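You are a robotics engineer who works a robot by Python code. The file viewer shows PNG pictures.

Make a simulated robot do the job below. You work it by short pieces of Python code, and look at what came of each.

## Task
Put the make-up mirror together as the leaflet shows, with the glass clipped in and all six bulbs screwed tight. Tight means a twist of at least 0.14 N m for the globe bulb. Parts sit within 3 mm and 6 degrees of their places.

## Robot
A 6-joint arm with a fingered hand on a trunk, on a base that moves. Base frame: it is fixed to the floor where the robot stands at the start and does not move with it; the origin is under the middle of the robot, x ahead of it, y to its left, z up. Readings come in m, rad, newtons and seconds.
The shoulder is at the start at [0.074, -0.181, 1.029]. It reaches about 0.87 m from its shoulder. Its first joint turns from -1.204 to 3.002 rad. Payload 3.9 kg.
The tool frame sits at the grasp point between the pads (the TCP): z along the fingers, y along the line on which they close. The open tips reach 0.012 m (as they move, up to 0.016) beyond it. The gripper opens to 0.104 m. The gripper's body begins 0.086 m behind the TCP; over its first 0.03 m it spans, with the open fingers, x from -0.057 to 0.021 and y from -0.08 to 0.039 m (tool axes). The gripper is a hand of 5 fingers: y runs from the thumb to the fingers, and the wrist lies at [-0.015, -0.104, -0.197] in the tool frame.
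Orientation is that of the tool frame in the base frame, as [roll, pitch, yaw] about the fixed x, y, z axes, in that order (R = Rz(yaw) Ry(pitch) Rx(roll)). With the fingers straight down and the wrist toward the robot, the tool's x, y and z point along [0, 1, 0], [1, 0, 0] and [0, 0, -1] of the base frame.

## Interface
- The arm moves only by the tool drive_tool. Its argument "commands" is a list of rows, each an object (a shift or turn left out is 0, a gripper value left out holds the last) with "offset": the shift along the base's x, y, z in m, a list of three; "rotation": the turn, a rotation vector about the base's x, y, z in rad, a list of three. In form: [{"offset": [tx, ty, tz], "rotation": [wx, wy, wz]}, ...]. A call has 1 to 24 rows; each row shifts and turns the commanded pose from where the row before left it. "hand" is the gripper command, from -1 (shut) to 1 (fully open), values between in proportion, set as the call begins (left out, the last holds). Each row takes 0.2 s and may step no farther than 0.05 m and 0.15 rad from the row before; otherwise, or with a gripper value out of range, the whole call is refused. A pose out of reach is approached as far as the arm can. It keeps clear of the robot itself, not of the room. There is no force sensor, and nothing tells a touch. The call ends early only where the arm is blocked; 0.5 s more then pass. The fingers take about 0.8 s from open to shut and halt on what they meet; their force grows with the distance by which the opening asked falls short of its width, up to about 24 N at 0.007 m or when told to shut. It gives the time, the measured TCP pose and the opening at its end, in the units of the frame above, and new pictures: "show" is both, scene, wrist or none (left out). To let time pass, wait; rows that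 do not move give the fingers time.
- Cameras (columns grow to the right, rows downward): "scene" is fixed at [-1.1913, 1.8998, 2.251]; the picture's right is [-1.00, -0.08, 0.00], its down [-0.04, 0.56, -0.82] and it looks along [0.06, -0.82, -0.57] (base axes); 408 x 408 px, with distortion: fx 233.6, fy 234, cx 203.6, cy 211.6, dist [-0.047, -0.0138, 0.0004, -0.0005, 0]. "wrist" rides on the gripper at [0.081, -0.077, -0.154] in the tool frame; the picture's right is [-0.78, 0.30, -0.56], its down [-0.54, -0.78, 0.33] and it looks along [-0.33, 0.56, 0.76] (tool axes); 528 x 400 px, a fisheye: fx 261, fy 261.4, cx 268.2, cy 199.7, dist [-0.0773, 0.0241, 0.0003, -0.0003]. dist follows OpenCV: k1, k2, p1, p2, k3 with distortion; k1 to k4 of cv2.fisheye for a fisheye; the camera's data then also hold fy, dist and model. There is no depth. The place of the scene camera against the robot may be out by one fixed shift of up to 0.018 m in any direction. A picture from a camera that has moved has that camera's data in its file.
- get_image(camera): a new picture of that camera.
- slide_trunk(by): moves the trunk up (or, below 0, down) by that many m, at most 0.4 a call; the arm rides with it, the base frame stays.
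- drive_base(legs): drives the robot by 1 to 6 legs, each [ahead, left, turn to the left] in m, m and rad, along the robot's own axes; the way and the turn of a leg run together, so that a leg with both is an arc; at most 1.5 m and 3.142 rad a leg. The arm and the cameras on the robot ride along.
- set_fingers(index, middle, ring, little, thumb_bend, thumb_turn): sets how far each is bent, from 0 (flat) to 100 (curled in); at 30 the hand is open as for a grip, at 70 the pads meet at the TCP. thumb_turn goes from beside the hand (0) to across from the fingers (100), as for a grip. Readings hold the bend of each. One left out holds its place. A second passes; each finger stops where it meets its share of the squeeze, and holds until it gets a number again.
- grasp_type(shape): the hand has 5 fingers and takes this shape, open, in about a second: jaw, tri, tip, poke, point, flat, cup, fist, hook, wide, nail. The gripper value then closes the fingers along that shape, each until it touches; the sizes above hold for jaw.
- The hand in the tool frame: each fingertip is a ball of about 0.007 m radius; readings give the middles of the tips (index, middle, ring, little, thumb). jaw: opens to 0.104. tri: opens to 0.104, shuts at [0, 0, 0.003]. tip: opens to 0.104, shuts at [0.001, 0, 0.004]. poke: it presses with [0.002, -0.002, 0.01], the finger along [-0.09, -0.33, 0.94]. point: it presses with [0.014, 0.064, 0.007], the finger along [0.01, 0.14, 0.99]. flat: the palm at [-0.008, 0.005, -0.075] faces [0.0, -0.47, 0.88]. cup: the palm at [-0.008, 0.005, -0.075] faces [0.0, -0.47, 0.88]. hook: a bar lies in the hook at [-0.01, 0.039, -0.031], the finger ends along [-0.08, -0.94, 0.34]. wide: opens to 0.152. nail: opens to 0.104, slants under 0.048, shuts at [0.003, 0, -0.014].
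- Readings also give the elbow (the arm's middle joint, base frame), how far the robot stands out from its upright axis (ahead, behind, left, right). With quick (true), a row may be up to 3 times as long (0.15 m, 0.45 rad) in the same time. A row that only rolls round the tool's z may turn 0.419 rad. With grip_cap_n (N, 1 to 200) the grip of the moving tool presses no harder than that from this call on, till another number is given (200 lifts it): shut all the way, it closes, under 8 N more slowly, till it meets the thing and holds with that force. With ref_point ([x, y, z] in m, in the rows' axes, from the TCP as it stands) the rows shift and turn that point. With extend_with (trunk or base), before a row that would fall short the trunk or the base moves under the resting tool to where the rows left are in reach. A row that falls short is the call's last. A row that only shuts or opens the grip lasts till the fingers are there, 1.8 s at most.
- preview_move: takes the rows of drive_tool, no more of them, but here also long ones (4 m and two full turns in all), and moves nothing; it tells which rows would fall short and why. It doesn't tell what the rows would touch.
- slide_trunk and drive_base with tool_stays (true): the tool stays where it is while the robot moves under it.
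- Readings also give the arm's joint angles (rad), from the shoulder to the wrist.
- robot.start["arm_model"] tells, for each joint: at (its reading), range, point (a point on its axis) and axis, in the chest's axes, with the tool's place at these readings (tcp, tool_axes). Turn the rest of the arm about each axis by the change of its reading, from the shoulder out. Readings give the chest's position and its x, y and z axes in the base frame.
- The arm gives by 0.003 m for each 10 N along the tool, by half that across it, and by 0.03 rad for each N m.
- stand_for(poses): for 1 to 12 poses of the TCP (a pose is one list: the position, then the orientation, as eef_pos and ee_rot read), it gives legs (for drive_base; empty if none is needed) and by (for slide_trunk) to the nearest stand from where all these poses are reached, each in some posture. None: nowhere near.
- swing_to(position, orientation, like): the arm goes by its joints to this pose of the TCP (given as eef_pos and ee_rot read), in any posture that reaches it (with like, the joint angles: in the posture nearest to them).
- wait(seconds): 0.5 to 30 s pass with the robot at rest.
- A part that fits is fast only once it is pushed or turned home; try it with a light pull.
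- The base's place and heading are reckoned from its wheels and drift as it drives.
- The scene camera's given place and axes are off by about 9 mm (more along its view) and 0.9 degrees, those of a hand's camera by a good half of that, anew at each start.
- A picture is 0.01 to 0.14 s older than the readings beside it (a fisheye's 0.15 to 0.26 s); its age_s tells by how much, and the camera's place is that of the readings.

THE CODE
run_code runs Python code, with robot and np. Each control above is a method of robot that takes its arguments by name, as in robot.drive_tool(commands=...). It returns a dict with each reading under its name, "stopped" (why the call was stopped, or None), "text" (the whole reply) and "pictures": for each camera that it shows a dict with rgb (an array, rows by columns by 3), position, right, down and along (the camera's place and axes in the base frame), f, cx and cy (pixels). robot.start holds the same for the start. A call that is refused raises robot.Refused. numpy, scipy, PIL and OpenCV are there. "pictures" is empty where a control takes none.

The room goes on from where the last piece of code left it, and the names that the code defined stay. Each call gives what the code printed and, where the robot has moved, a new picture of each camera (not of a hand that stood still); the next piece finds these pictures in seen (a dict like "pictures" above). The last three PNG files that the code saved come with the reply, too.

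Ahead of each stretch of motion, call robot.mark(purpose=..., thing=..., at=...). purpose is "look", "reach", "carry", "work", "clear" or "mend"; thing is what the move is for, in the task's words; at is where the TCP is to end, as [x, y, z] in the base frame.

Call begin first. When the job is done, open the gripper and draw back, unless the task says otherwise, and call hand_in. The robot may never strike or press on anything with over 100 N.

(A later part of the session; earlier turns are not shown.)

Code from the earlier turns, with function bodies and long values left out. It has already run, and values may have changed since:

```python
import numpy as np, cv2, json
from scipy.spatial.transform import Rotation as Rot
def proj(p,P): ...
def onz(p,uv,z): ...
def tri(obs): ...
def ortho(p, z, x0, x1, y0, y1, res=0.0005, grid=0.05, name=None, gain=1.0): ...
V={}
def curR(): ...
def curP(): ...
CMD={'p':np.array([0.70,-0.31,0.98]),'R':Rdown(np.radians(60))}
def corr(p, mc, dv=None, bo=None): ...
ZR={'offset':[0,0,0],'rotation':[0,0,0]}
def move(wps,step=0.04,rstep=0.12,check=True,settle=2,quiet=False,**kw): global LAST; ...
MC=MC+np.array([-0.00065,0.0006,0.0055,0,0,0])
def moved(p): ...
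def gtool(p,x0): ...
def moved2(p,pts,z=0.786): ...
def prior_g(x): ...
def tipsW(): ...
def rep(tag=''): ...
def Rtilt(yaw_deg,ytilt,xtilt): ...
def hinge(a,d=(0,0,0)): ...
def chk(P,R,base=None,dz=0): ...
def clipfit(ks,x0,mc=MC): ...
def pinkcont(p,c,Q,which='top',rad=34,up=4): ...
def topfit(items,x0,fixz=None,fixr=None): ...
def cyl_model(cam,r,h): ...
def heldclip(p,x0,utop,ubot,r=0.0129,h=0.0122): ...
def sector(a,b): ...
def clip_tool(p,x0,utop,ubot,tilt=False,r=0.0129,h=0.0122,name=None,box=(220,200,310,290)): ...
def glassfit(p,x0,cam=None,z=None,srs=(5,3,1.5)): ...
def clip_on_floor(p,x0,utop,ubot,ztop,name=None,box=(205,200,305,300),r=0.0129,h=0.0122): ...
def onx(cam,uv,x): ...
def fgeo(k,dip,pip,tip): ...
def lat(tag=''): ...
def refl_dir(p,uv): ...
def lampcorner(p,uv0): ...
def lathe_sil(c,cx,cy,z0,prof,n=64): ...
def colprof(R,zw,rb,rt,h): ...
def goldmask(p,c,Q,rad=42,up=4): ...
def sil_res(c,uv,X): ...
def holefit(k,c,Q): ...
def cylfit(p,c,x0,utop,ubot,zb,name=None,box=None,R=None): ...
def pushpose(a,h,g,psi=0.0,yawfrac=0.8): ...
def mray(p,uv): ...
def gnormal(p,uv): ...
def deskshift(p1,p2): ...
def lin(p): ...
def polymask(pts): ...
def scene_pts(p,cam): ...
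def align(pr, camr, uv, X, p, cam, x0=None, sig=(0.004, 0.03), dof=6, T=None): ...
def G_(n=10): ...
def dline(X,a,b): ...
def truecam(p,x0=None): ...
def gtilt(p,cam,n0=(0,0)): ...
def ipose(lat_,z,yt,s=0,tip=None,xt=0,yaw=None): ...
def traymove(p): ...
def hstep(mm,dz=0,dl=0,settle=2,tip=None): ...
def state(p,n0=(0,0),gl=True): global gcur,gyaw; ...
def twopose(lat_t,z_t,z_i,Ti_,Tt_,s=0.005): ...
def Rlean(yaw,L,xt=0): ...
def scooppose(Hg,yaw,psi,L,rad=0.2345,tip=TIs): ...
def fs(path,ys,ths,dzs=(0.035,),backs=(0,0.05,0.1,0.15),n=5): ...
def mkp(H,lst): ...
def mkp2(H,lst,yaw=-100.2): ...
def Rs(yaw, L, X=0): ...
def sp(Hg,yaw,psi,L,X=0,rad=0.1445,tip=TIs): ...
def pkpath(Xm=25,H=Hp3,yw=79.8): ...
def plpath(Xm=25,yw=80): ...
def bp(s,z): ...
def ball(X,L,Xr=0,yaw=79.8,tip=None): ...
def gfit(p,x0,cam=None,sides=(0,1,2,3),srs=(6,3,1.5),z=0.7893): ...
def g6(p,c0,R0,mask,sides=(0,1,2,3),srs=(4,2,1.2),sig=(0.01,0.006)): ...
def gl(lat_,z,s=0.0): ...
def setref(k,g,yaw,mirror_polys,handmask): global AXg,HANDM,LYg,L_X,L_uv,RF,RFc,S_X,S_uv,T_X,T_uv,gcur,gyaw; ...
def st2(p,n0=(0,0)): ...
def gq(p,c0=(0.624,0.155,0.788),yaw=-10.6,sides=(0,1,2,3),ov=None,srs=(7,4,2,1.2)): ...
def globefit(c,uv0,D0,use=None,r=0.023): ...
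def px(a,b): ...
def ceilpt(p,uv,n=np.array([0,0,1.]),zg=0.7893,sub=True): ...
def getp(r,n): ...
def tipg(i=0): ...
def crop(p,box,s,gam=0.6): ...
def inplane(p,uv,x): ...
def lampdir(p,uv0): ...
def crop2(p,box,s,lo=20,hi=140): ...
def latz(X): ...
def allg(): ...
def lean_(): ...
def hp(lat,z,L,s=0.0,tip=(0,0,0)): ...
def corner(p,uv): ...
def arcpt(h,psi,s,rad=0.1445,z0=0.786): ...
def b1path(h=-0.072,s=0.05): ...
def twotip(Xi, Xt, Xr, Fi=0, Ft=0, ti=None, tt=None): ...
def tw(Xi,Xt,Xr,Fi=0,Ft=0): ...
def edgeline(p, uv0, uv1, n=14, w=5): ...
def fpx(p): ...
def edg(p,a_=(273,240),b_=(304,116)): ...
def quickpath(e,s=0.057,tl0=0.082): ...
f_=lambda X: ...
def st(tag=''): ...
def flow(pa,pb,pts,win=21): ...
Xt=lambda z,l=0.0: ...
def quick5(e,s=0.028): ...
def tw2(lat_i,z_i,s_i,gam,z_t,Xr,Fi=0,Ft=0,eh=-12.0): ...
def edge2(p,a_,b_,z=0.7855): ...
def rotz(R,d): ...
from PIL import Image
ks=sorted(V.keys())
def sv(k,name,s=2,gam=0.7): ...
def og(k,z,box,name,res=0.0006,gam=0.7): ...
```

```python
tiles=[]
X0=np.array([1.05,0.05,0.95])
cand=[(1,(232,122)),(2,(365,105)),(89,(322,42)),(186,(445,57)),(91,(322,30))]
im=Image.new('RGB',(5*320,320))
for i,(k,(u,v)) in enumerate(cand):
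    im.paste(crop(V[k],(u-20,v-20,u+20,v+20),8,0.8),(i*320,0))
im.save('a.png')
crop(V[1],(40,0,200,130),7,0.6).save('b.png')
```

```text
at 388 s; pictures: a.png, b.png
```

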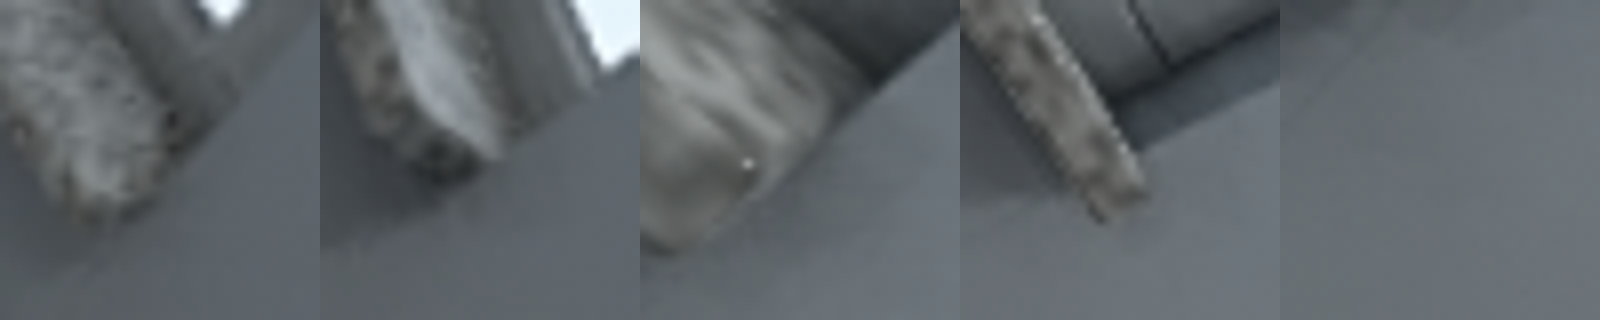

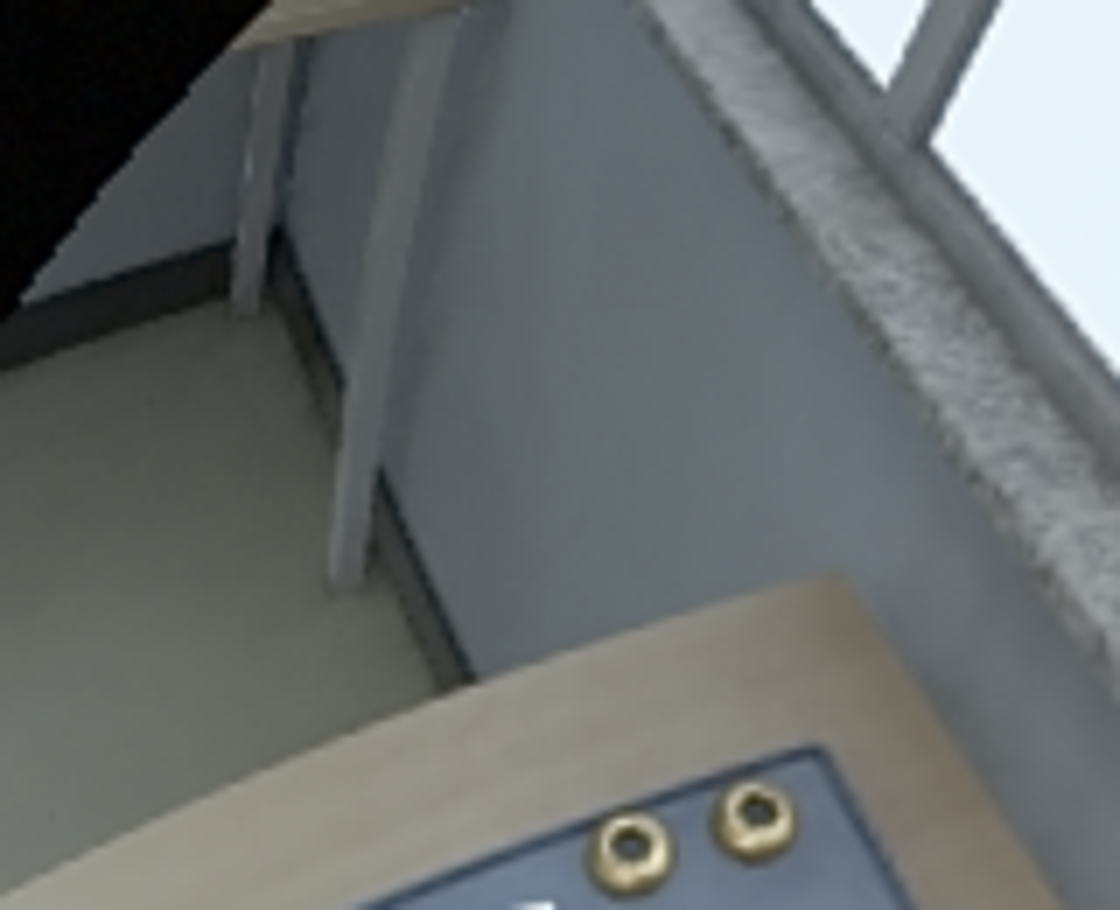

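```python
c1=corr(V[1],MC)
f=lambda u,v: np.array([40+(u+0.5)/7-0.5,(v+0.5)/7-0.5])
print('skirt foot',onz(c1,np.array([f(438,695),f(385,590),f(325,430),f(275,300)]),0.0))
print('desk corner',onz(c1,np.array([f(838,568)]),0.78))
g=lambda i,u,v: np.array(cand[i][1])-20+np.array([(u-i*320+0.5)/8-0.5,(v+0.5)/8-0.5])
X,e=tri([(corr(V[1],MC),g(0,165,160)),(corr(V[2],MC),g(1,503,158)),(corr(V[89],MC),g(2,835,118)),(corr(V[186],MC),g(3,1133,152))]); print(X,e)
print('desk back edge x at y=%.3f'%X[1],1.037+0.125*X[1])
```

```text
skirt foot [[1.1874 0.9995 0.    ]
 [1.2024 1.1793 0.    ]
 [1.247  1.484  0.    ]
 [1.2837 1.7856 0.    ]]
desk corner [[1.0793 0.3834 0.78  ]]
[1.0742 0.0136 0.9277] [array([0.4, 3.3]), array([-0.4,  0.1]), array([-2.2, -5.9]), array([ 0.2, -2.1])]
desk back edge x at y=0.014 1.0387026443363532
at 388 s; pictures: none, as the robot has not moved
```

```python
Rk=Rtilt(-13,0,0.06)
Pk=np.array([0.773,0.135,0.84])+Rk[:,0]*0.011
print(chk(Pk,Rk), chk(Pk-[0,0,0.045],Rk))
for P in [(0.55,0.17,0.796),(0.7,0.17,0.796),(0.7,0.2,0.82),(0.76,0.29,0.796)]:
    print(P,chk(np.array(P),Rtilt(-10,0.08,0.06)))
```

```text
(np.float64(0.67), array([-0.04,  0.78,  0.  ,  1.36,  0.2 , -1.04,  1.26])) (np.float64(0.62), array([ 0.03,  0.68,  0.  ,  1.18,  0.12, -0.92,  1.22]))
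(0.55, 0.17, 0.796) (np.float64(0.3), array([-0.5 ,  0.38,  0.  ,  1.88, -0.4 , -1.14,  1.49]))
(0.7, 0.17, 0.796) (np.float64(0.62), array([-0.2 ,  0.6 ,  0.  ,  1.5 , -0.11, -1.  ,  1.4 ]))
(0.7, 0.2, 0.82) (np.float64(0.61), array([-0.13,  0.57,  0.  ,  1.55, -0.12, -1.11,  1.34]))
(0.76, 0.29, 0.796) (np.float64(0.53), array([ 0.31,  0.39,  0.  ,  1.03, -0.28, -0.95,  1.21]))
at 388 s; pictures: none, as the robot has not moved
```

```python
Rk=Rtilt(-13,0.0,0.06)
Pk=np.array([0.773,0.135,0.835])+Rk[:,0]*0.011
robot.mark(purpose='mend',thing='knob (to clear the glass path)',at=[float(Pk[0]),float(Pk[1]),0.796])
P0=CMD['p'].copy()
move([(P0+[0,0,0.03],None,0.015),(np.array([0.68,0.21,0.86]),Rtilt(-45,0,0.03)),(Pk,Rk)],settle=0)
LAST=robot.grasp_type(shape='jaw'); print(LAST['finger_gap'],LAST['fingertips'])
p=G_(); print(p['k'])
sv(p['k'],'a.png')
og(p['k'],0.785,(0.5,1.1,-0.25,0.38),'b.png')
```

```text
t 390.4 pos [0.7783 0.1456 0.8349] err [ 2.8 -0.1 -0.8] rot [-1.1  3.9  6.3] gap 0.1014 q [-0.03  0.77  1.35  0.19 -1.04  1.25]
0.1004 [[0.006, 0.0537, 0.0043], [-0.0107, 0.052, 0.0053], [-0.0267, 0.0498, 0.002], [-0.0438, 0.0481, -0.0153], [0.0001, -0.0597, 0.0021]]
199
at 391 s; pictures: scene, wrist, a.png, b.png
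```

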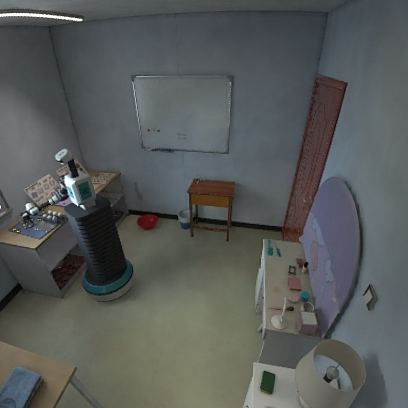

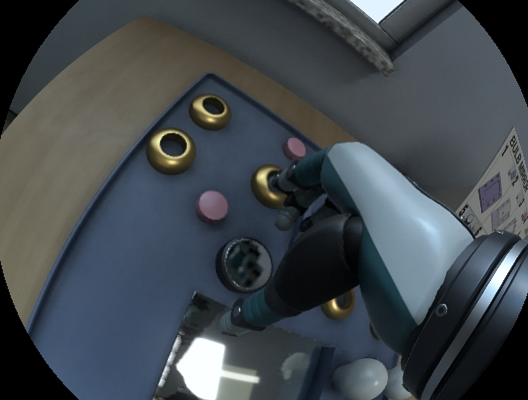

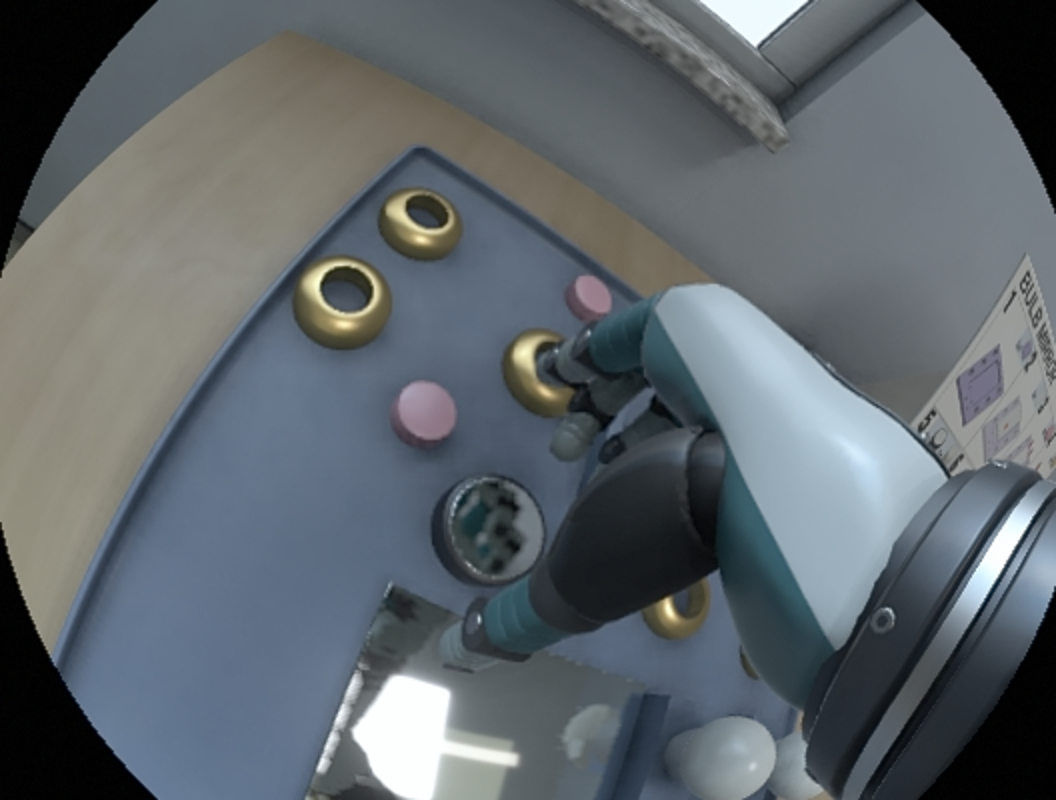

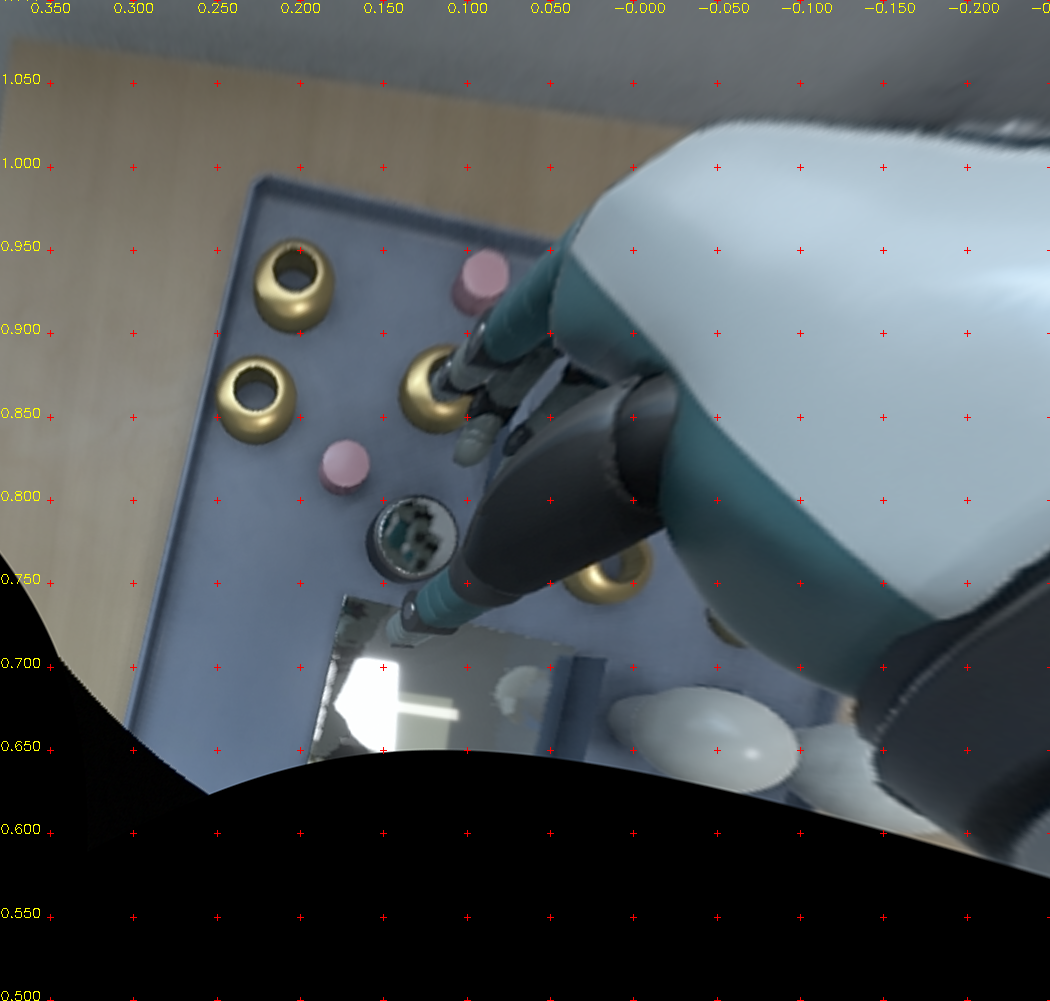

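```python
def ov(k,curves,name,ctr=None,rad=40,s=10,gam=0.5):
    c=corr(V[k],MC); allp=np.vstack([proj(c,q) for q in curves]); u,v=(allp.mean(0) if ctr is None else ctr); u,v=int(u),int(v)
    box=(u-rad,v-rad,u+rad,v+rad); im=np.array(crop(V[k],box,s,gam))
    cols=[(255,0,0),(0,255,0),(255,255,0),(0,255,255),(255,0,255)]
    for j,q in enumerate(curves):
        for uv in proj(c,q):
            cv2.circle(im,(int((uv[0]-box[0]+0.5)*s),int((uv[1]-box[1]+0.5)*s)),1,cols[j%5],-1)
    if name: Image.fromarray(im).save(name)
    return im
def ring(x,y,z,r,n=48):
    t=np.linspace(0,2*np.pi,n,endpoint=False); return np.stack([x+r*np.cos(t),y+r*np.sin(t),np.full(n,z)],1)
x,y=0.7755,0.1365
ims=[ov(k,[ring(x,y,0.785,0.0235),ring(x,y,0.801,0.0235)],None,rad=36,s=8) for k in (199,198,192)]
Image.fromarray(np.hstack(ims)).save('a.png')
```

```text
at 391 s; pictures: a.png
```

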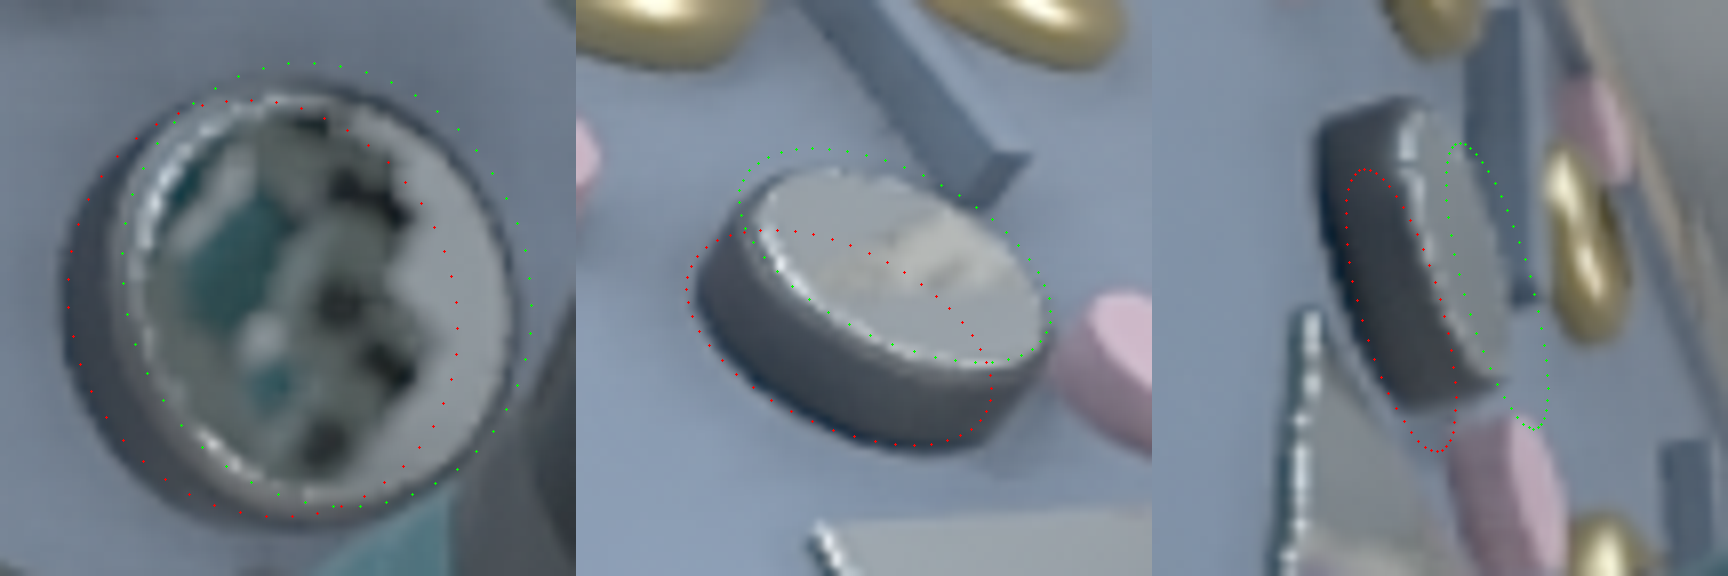

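```python
print(curP()-CMD['p'],Rot.from_matrix(curR()@CMD['R'].T).as_rotvec())
Rk=Rtilt(-13,-0.02,0.06)
K=np.array([0.774,0.1368,0.7990])
Pk=K+Rk[:,0]*0.011*np.array([1,1,0])-np.array([0.0015,0.0,0])
robot.mark(purpose='reach',thing='knob',at=list(map(float,Pk)))
move([(Pk+[0,0,0.018],Rk,0.006),(Pk,Rk,0.009)],hand=0.08,settle=2)
print(np.round(tipsW(),4))
p=G_(); sv(p['k'],'a.png')
```

```text
[ 0.0025  0.     -0.0007] [-0.0015  0.002   0.0052]
t 393.0 pos [0.7772 0.1483 0.7992] err [2.2 0.8 0.2] rot [-4.9  0.7  6.3] gap 0.0552 q [ 0.04  0.69  1.2   0.14 -0.96  1.2 ]
[[0.8131 0.1467 0.7954]
 [0.8085 0.1305 0.7934]
 [0.8067 0.1144 0.797 ]
 [0.8042 0.0966 0.8068]
 [0.7417 0.156  0.7972]]
at 393 s; pictures: scene, wrist, a.png
```

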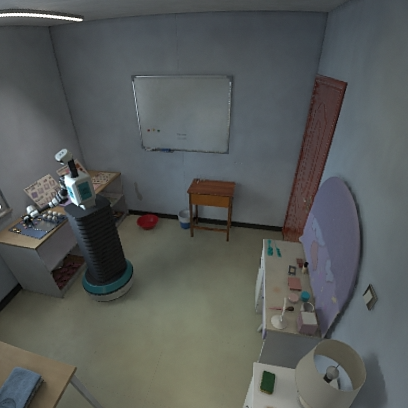

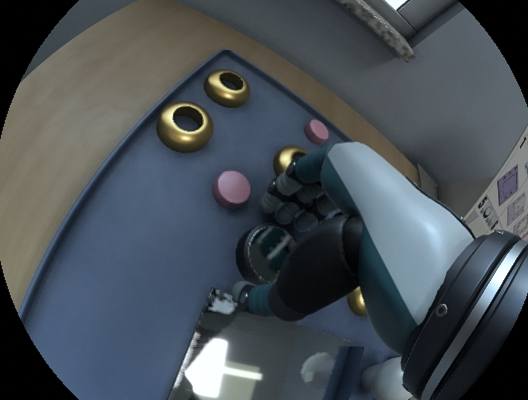

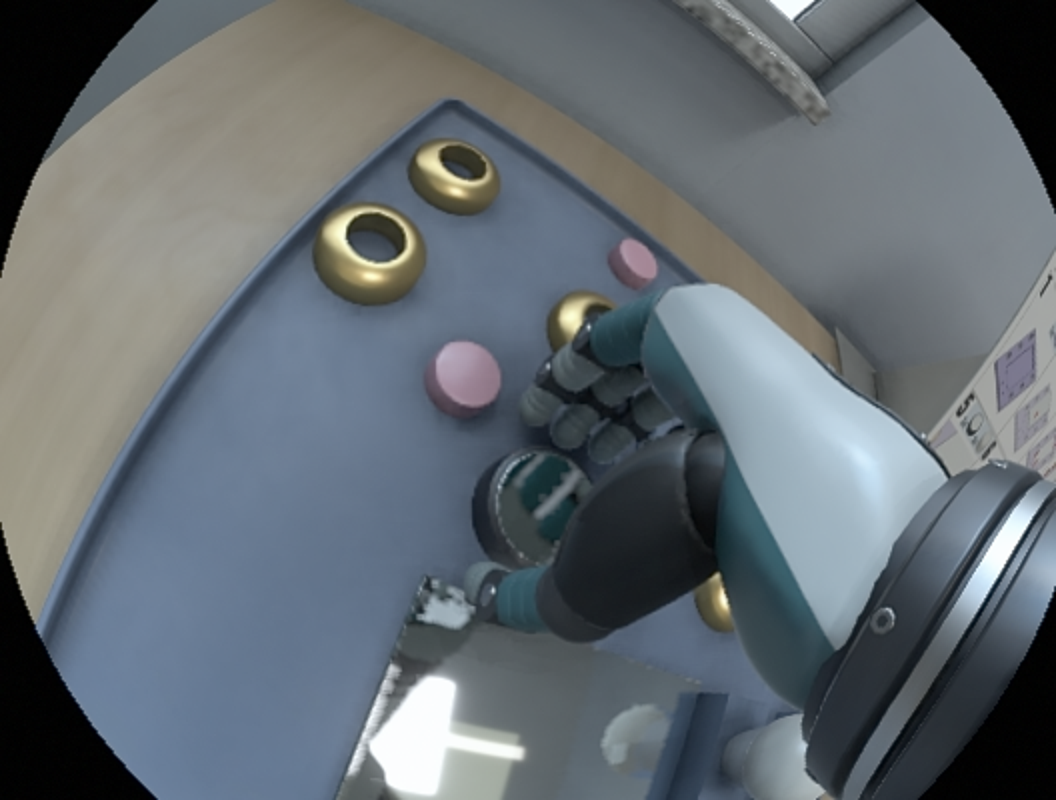

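```python
Pk2=Pk-Rk[:,0]*0.005*np.array([1,1,0])+[0,0,-0.0022]
move([(Pk2,Rk)],settle=1)
print(np.round(tipsW(),4))
LAST=robot.drive_tool(commands=[ZR]*3,hand=-1.0,grip_cap_n=200); print(LAST['finger_gap'],LAST['bend']); print(np.round(tipsW(),4))
p=G_(); sv(p['k'],'a.png')
```

```text
t 393.7 pos [0.7753 0.1437 0.7985] err [1.4 1.1 1.7] rot [-3.5  2.4  6.4] gap 0.0552 q [ 0.02  0.7   1.22  0.15 -0.96  1.2 ]
[[0.8112 0.1421 0.7947]
 [0.8065 0.1259 0.7927]
 [0.8048 0.1098 0.7962]
 [0.8023 0.092  0.806 ]
 [0.74   0.1529 0.7964]]
0.0371 [57.0, 54.0, 60.0, 60.0, 55.0, 100.0]
[[0.7993 0.144  0.7936]
 [0.7999 0.1262 0.793 ]
 [0.7895 0.1103 0.7955]
 [0.7878 0.0957 0.8071]
 [0.7482 0.151  0.7958]]
at 395 s; pictures: scene, wrist, a.png
```

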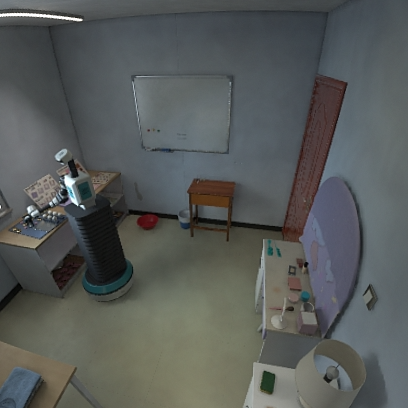

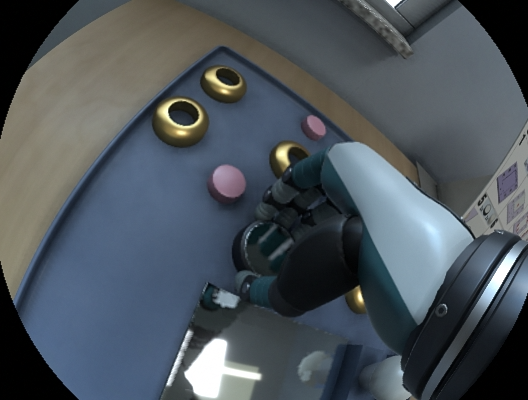

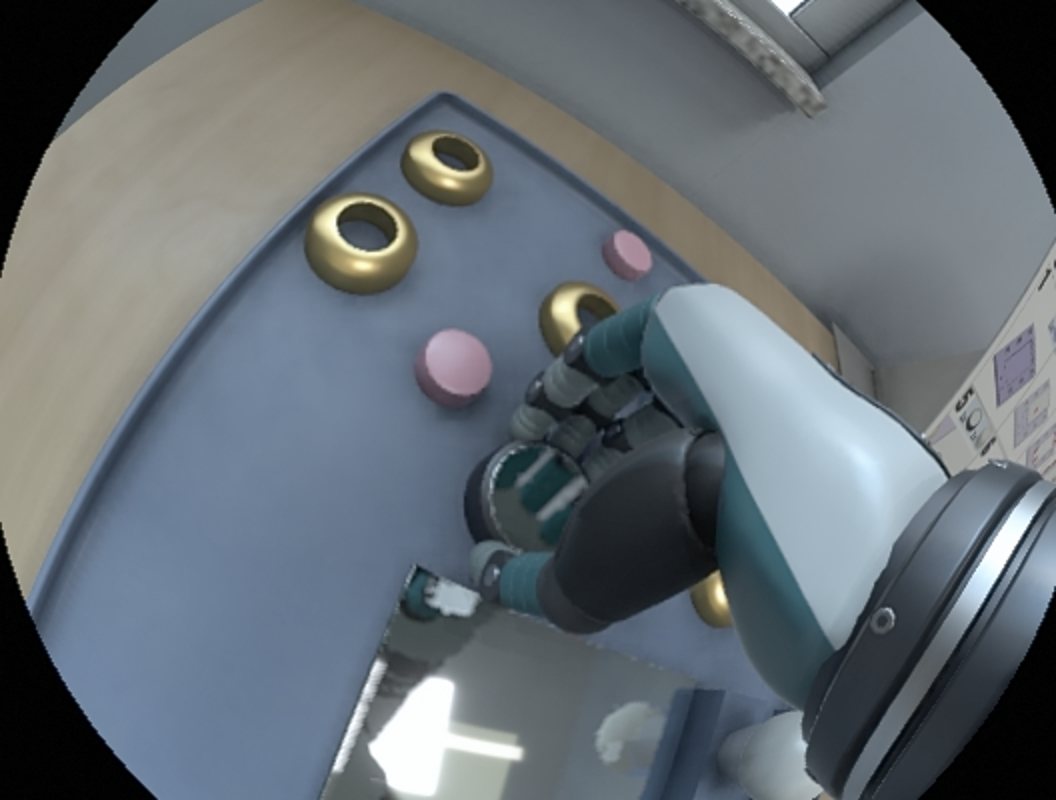

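```python
TO=np.array([0.7425,0.172,0]); TA=np.array([0.974,-0.228,0]); TL=np.array([0.228,0.974,0])
def tp(a,l,z): return TO+TA*a/1000+TL*l/1000+np.array([0,0,z])
def tal(X): d=np.asarray(X)-TO; return np.round(np.stack([d@TA,d@TL,np.asarray(X)[...,2]],-1)*1000,1)
print(tal(tipsW()))
Kc=np.array([0.7735,0.1365,0]); off=CMD['p']-Kc; off[2]=0
z0=CMD['p'][2]
robot.mark(purpose='mend',thing='knob and tray (clear the glass path, tray off the leaflet)',at=list(map(float,tp(10,106,z0)+off)))
move([(tp(30,-22,z0+0.018)+off,None,0.01),(tp(10,45,z0+0.02)+off,None,0.025),(tp(10,72,z0+0.003)+off,None,0.015),(tp(10,80,z0+0.002)+off,None,0.008),(tp(10,106,z0+0.002)+off,None,0.007)],settle=2)
p=G_(); sv(p['k'],'a.png'); print(tal(tipsW()),LAST['finger_gap'])
og(p['k'],0.785,(0.5,1.1,-0.25,0.42),'b.png');
```

```text
[[ 61.7 -14.3 793.6]
 [ 66.3 -31.6 793. ]
 [ 59.8 -49.4 795.5]
 [ 61.5 -64.  807.1]
 [ 10.3 -19.1 795.8]]
t 399.0 pos [0.7782 0.2763 0.8003] err [ 1.4 -2.8  1.5] rot [-5.3 -1.3  0.2] gap 0.0224 q [ 0.39  0.43  0.95 -0.15 -1.01  1.15]
[[ 20.7 114.5 799.2]
 [ 33.8  98.9 795.1]
 [ 33.1  81.4 798.3]
 [ 27.6  66.9 809.6]
 [ -6.2 112.9 799.7]] 0.0224
at 399 s; pictures: scene, wrist, a.png, b.png
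```

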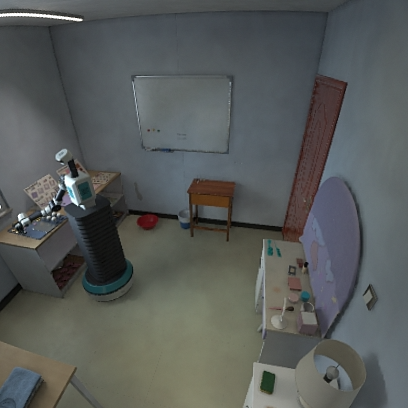

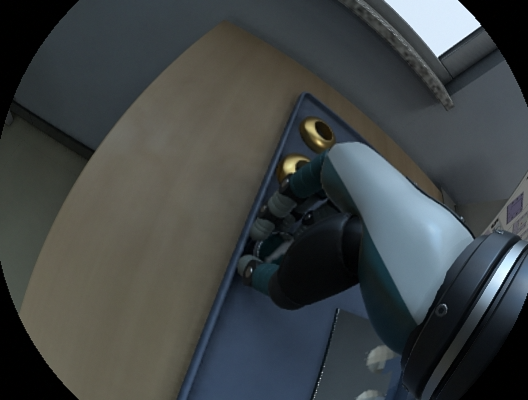

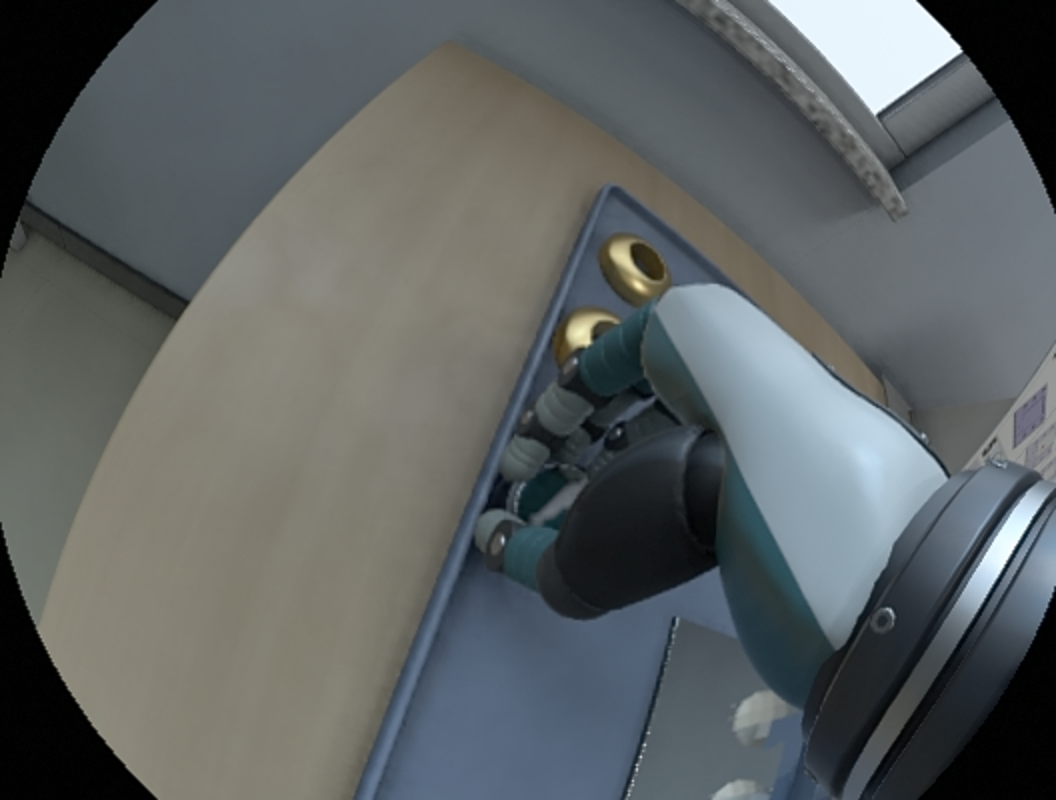

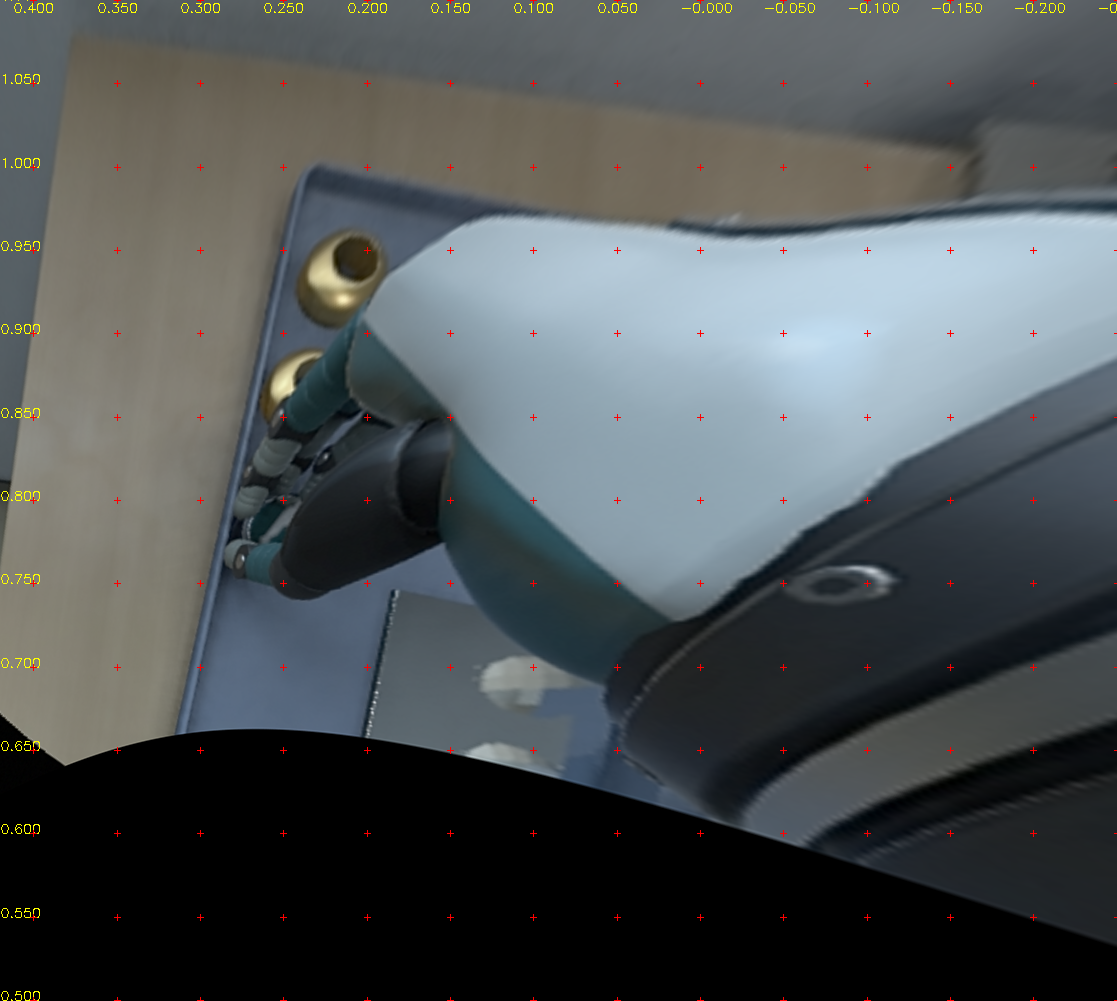

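```python
robot.mark(purpose='clear',thing='knob',at=list(map(float,CMD['p']+[0,0,0.035])))
P0=CMD['p'].copy()
move([(P0+[0,-0.002,0.003],None),(P0+[0,-0.002,0.004],None)],hand=0.25,settle=2)
Pc=tp(22,-72+10,0.84)
robot.mark(purpose='mend',thing='clip B (to serve as a prop for the glass)',at=[float(Pc[0]),float(Pc[1]),0.7955])
Rc=Rtilt(-13,0,0)
move([(P0+[0,-0.002,0.035],None,0.03),(Pc,Rc,0.04)],settle=0)
LAST=robot.grasp_type(shape='tri')
p=G_(); sv(p['k'],'a.png'); print(p['k'],tal(tipsW()),LAST['finger_gap'])
og(p['k'],0.785,(0.5,1.1,-0.25,0.42),'b.png');
```

```text
t 400.3 pos [0.7784 0.2755 0.8018] err [ 1.6 -1.6 -1. ] rot [ 0.7 -1.7  1.2] gap 0.0668 q [ 0.39  0.44  0.97 -0.13 -1.02  1.14]
t 402.3 pos [0.7515 0.1042 0.8375] err [ 1.7 -2.4 -2.5] rot [ 6.5 -3.1  2.1] gap 0.0648 q [-0.25  0.89  1.5   0.23 -1.06  1.39]
203 [[  82.7  -55.4  835.1]
 [  83.1  -72.9  834. ]
 [  16.1  -89.7  888.6]
 [  15.5 -100.9  895.2]
 [ -35.   -64.6  835.2]] 0.0985
at 403 s; pictures: scene, wrist, a.png, b.png
```

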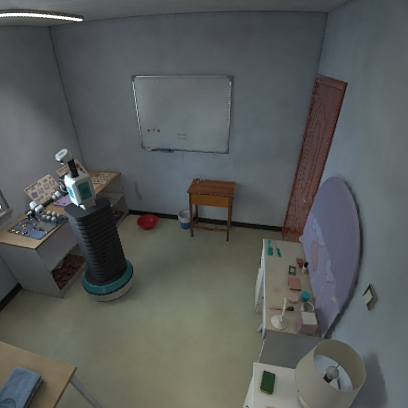

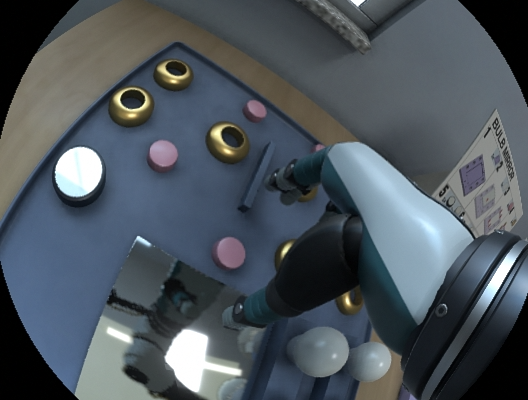

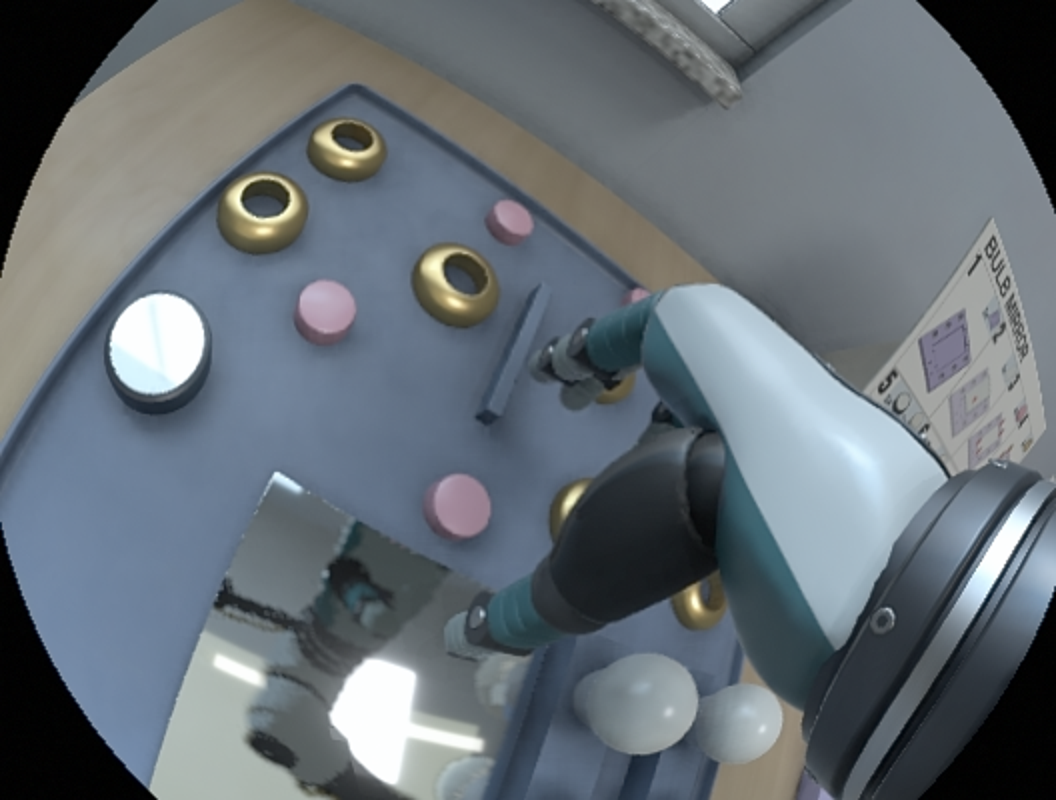

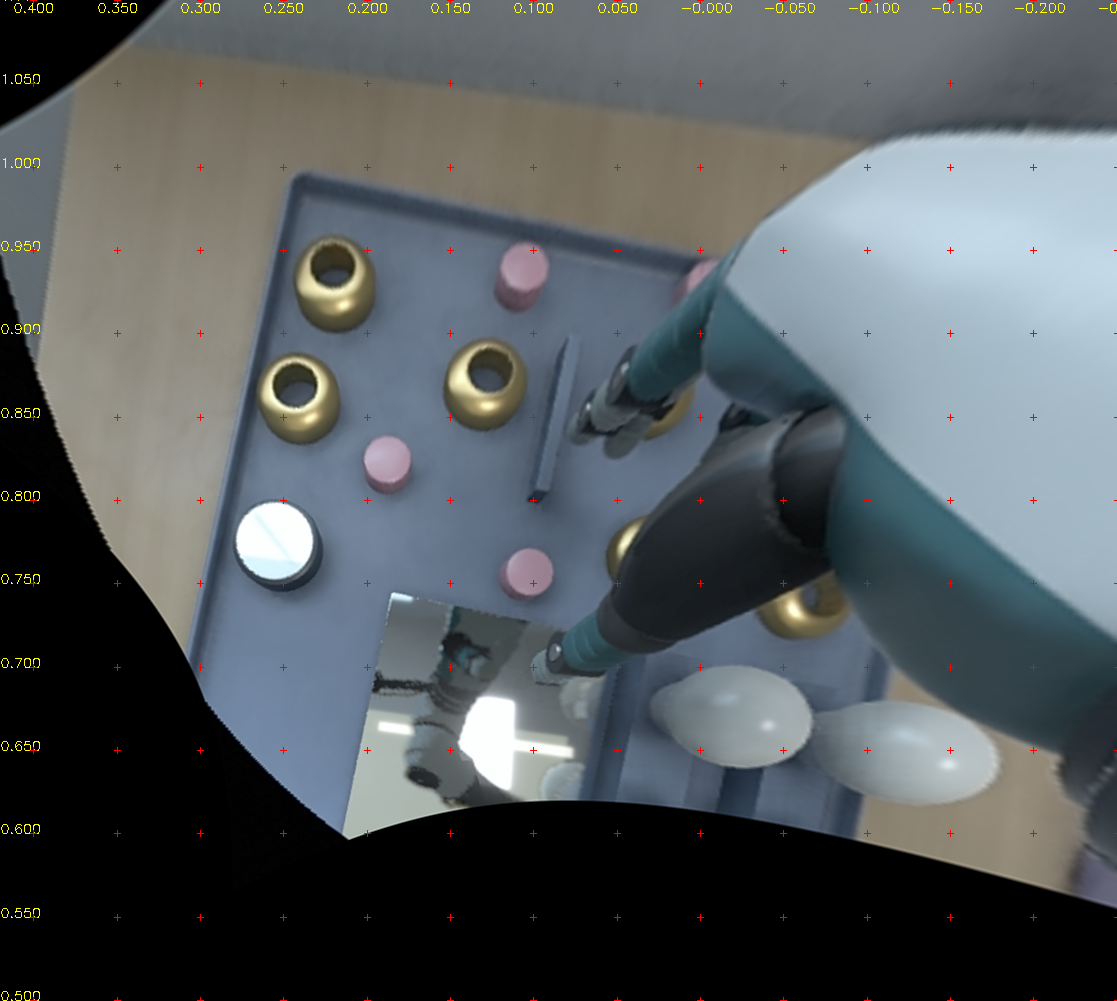

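```python
k=203; c=corr(V[k],MC)
uv=pinkcont(V[k],c,np.array([0.753,0.105,0.797]),'top',rad=26)
x,e=topfit([(c,uv)],[0.753,0.105,0.797,0.0125],fixz=0.797); print(x,e)
ov(k,[ring(x[0],x[1],0.797,0.0129),ring(x[0],x[1],0.785,0.0129)],'a.png',rad=30);
TO=np.array([0.7445,0.1855,0]); TA=np.array([0.9785,-0.206,0]); TL=np.array([0.206,0.9785,0])
print(tal(np.array([x[0],x[1],0.797])))
for yw in (-60,-50,40): print(yw,chk(np.array([x[0],x[1],0.7955]),Rtilt(yw,0,0)),chk(tp(-135,42,0.7955),Rtilt(yw,0,0)))
for yw in (70,80,92):
    print(yw,[chk(P,Rtilt(yw,0,0.08)) for P in (np.array([0.772,0.252,0.796]),tp(-181,-48,0.796),tp(-55,-20,0.796),tp(-55,10,0.82))])
print(curP()-CMD['p'])
```

```text
[0.7534 0.1079 0.797  0.0129] 0.10701427539558037
[ 24.7 -74.1 797. ]
-60 (np.float64(0.48), array([ 0.25,  0.58,  0.  ,  0.98, -0.06, -1.43,  1.8 ])) (np.float64(0.28), array([ 0.22,  0.21,  0.  ,  1.28, -0.4 , -1.73,  1.9 ]))
-50 (np.float64(0.58), array([ 0.16,  0.61,  0.  ,  1.08, -0.04, -1.35,  1.69])) (np.float64(0.34), array([ 0.16,  0.22,  0.  ,  1.36, -0.42, -1.64,  1.76]))
40 (np.float64(0.22), array([-0.24,  0.97,  0.  ,  1.27,  1.08, -0.52, -0.05])) (np.float64(0.53), array([-0.25,  0.59,  0.  ,  1.71,  0.31, -0.83,  0.44]))
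70 [(-1, None), (np.float64(0.09), array([-0.7 ,  1.05,  0.  ,  1.85,  1.05, -0.39, -0.1 ])), (np.float64(0.47), array([-0.16,  0.96,  0.  ,  1.34,  1.5 , -0.77, -0.73])), (np.float64(0.5), array([-0.11,  0.95,  0.  ,  1.39,  1.41, -0.82, -0.61]))]
80 [(-1, None), (np.float64(0.16), array([-0.65,  1.1 ,  0.  ,  1.81,  1.4 , -0.46, -0.51])), (np.float64(0.51), array([-0.06,  0.94,  0.  ,  1.22,  1.58, -0.93, -0.98])), (np.float64(0.52), array([-0.01,  0.93,  0.  ,  1.29,  1.5 , -0.97, -0.87]))]
92 [(-1, None), (np.float64(0.34), array([-0.54,  1.1 ,  0.  ,  1.73,  1.64, -0.64, -0.89])), (np.float64(0.56), array([ 0.09,  0.89,  0.  ,  1.07,  1.58, -1.14, -1.25])), (np.float64(0.56), array([ 0.13,  0.89,  0.  ,  1.14,  1.52, -1.17, -1.14]))]
[ 0.0016 -0.003  -0.0024]
at 403 s; pictures: a.png
```

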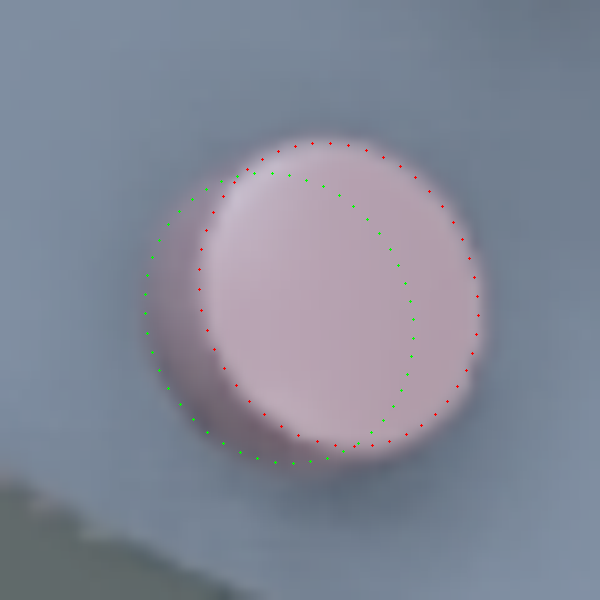

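```python
def servo(Pdes,R=None,tol=0.0007,zonly=False,maxit=1,**kw):
    # one small correction so that the measured TCP meets Pdes
    e=np.asarray(Pdes)-curP()
    if np.linalg.norm(e)>tol: move([(CMD['p']+e,R)],settle=1,**kw)
Rc=Rtilt(-70,0,0); C=np.array([0.7534,0.1079,0.7955]); Pc=C-Rc[:,0]*0.001
print(chk(Pc,Rc))
move([(Pc+[-0.001,0.001,0.016],Rc)],rstep=0.3 if False else 0.14,hand=-0.22,settle=2)
p=G_(); sv(p['k'],'a.png'); print(p['k'],tal(tipsW()),LAST['finger_gap'])
```

```text
(np.float64(0.36), array([ 0.34,  0.56,  0.  ,  0.86, -0.08, -1.49,  1.91]))
t 406.1 pos [0.7536 0.1086 0.811 ] err [ 2.1  0.  -0.5] rot [2.1 1.8 7.9] gap 0.0391 q [ 0.3   0.59  0.97 -0.05 -1.56  1.9 ]
204 [[  45.7  -92.1  806.5]
 [  31.4 -100.2  806.9]
 [   0.4  -81.3  866. ]
 [ -10.1  -86.1  873.5]
 [   9.2  -48.9  807.6]] 0.0391
at 406 s; pictures: scene, wrist, a.png
```

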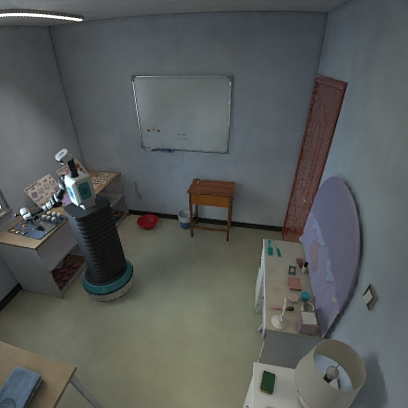

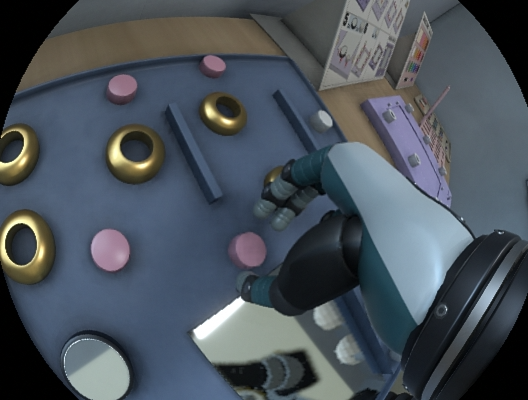

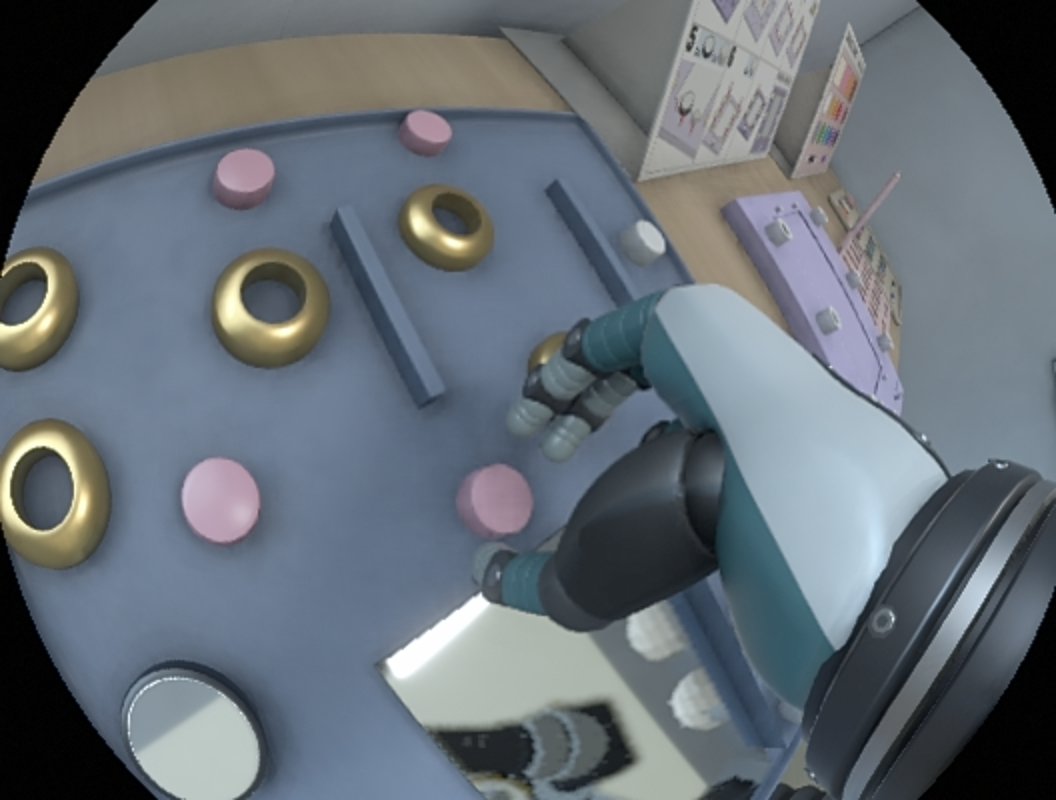

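```python
k=204; c=corr(V[k],MC)
uv=pinkcont(V[k],c,np.array([0.753,0.107,0.797]),'top',rad=30)
x,e=topfit([(c,uv)],[0.753,0.105,0.797,0.0125],fixz=0.797); print(x,e)
og(204,0.78,(0.68,1.12,-0.3,0.3),'b.png')
C=np.array([x[0],x[1],0.7955]); print(Rc.T@(C-curP()))
if np.linalg.norm(C[:2]-[0.7534,0.1079])<0.004:
    Pd=C-Rc[:,0]*0.001+[-0.0018,0,0]
    move([(Pd,Rc,0.008)],settle=1)
    print(tal(tipsW()))
    LAST=robot.drive_tool(commands=[ZR]*3,hand=-1.0,grip_cap_n=14); print(LAST['finger_gap'],LAST['bend']); print(tal(tipsW()))
p=G_(); sv(p['k'],'a.png')
```

```text
[0.7546 0.1072 0.7966 0.013 ] 0.2098424452773402
[0.0005 0.0017 0.0155]
t 407.4 pos [0.7541 0.1054 0.7959] err [ 2.2 -1.4  0.4] rot [ 0.9 -0.7  7.9] gap 0.0394 q [ 0.33  0.57  0.89 -0.07 -1.5   1.91]
[[  46.8  -95.1  791.5]
 [  32.6 -103.2  791.9]
 [   1.4  -84.3  850.9]
 [  -9.1  -89.1  858.3]
 [  10.4  -51.9  792.4]]
0.0197 [64.0, 63.0, 95.0, 96.0, 59.0, 100.0]
[[ 41.5 -83.  792.4]
 [ 27.2 -95.  792. ]
 [  1.8 -83.9 851.4]
 [ -8.6 -88.7 858.8]
 [ 14.2 -56.5 792.9]]
at 409 s; pictures: scene, wrist, b.png, a.png
```

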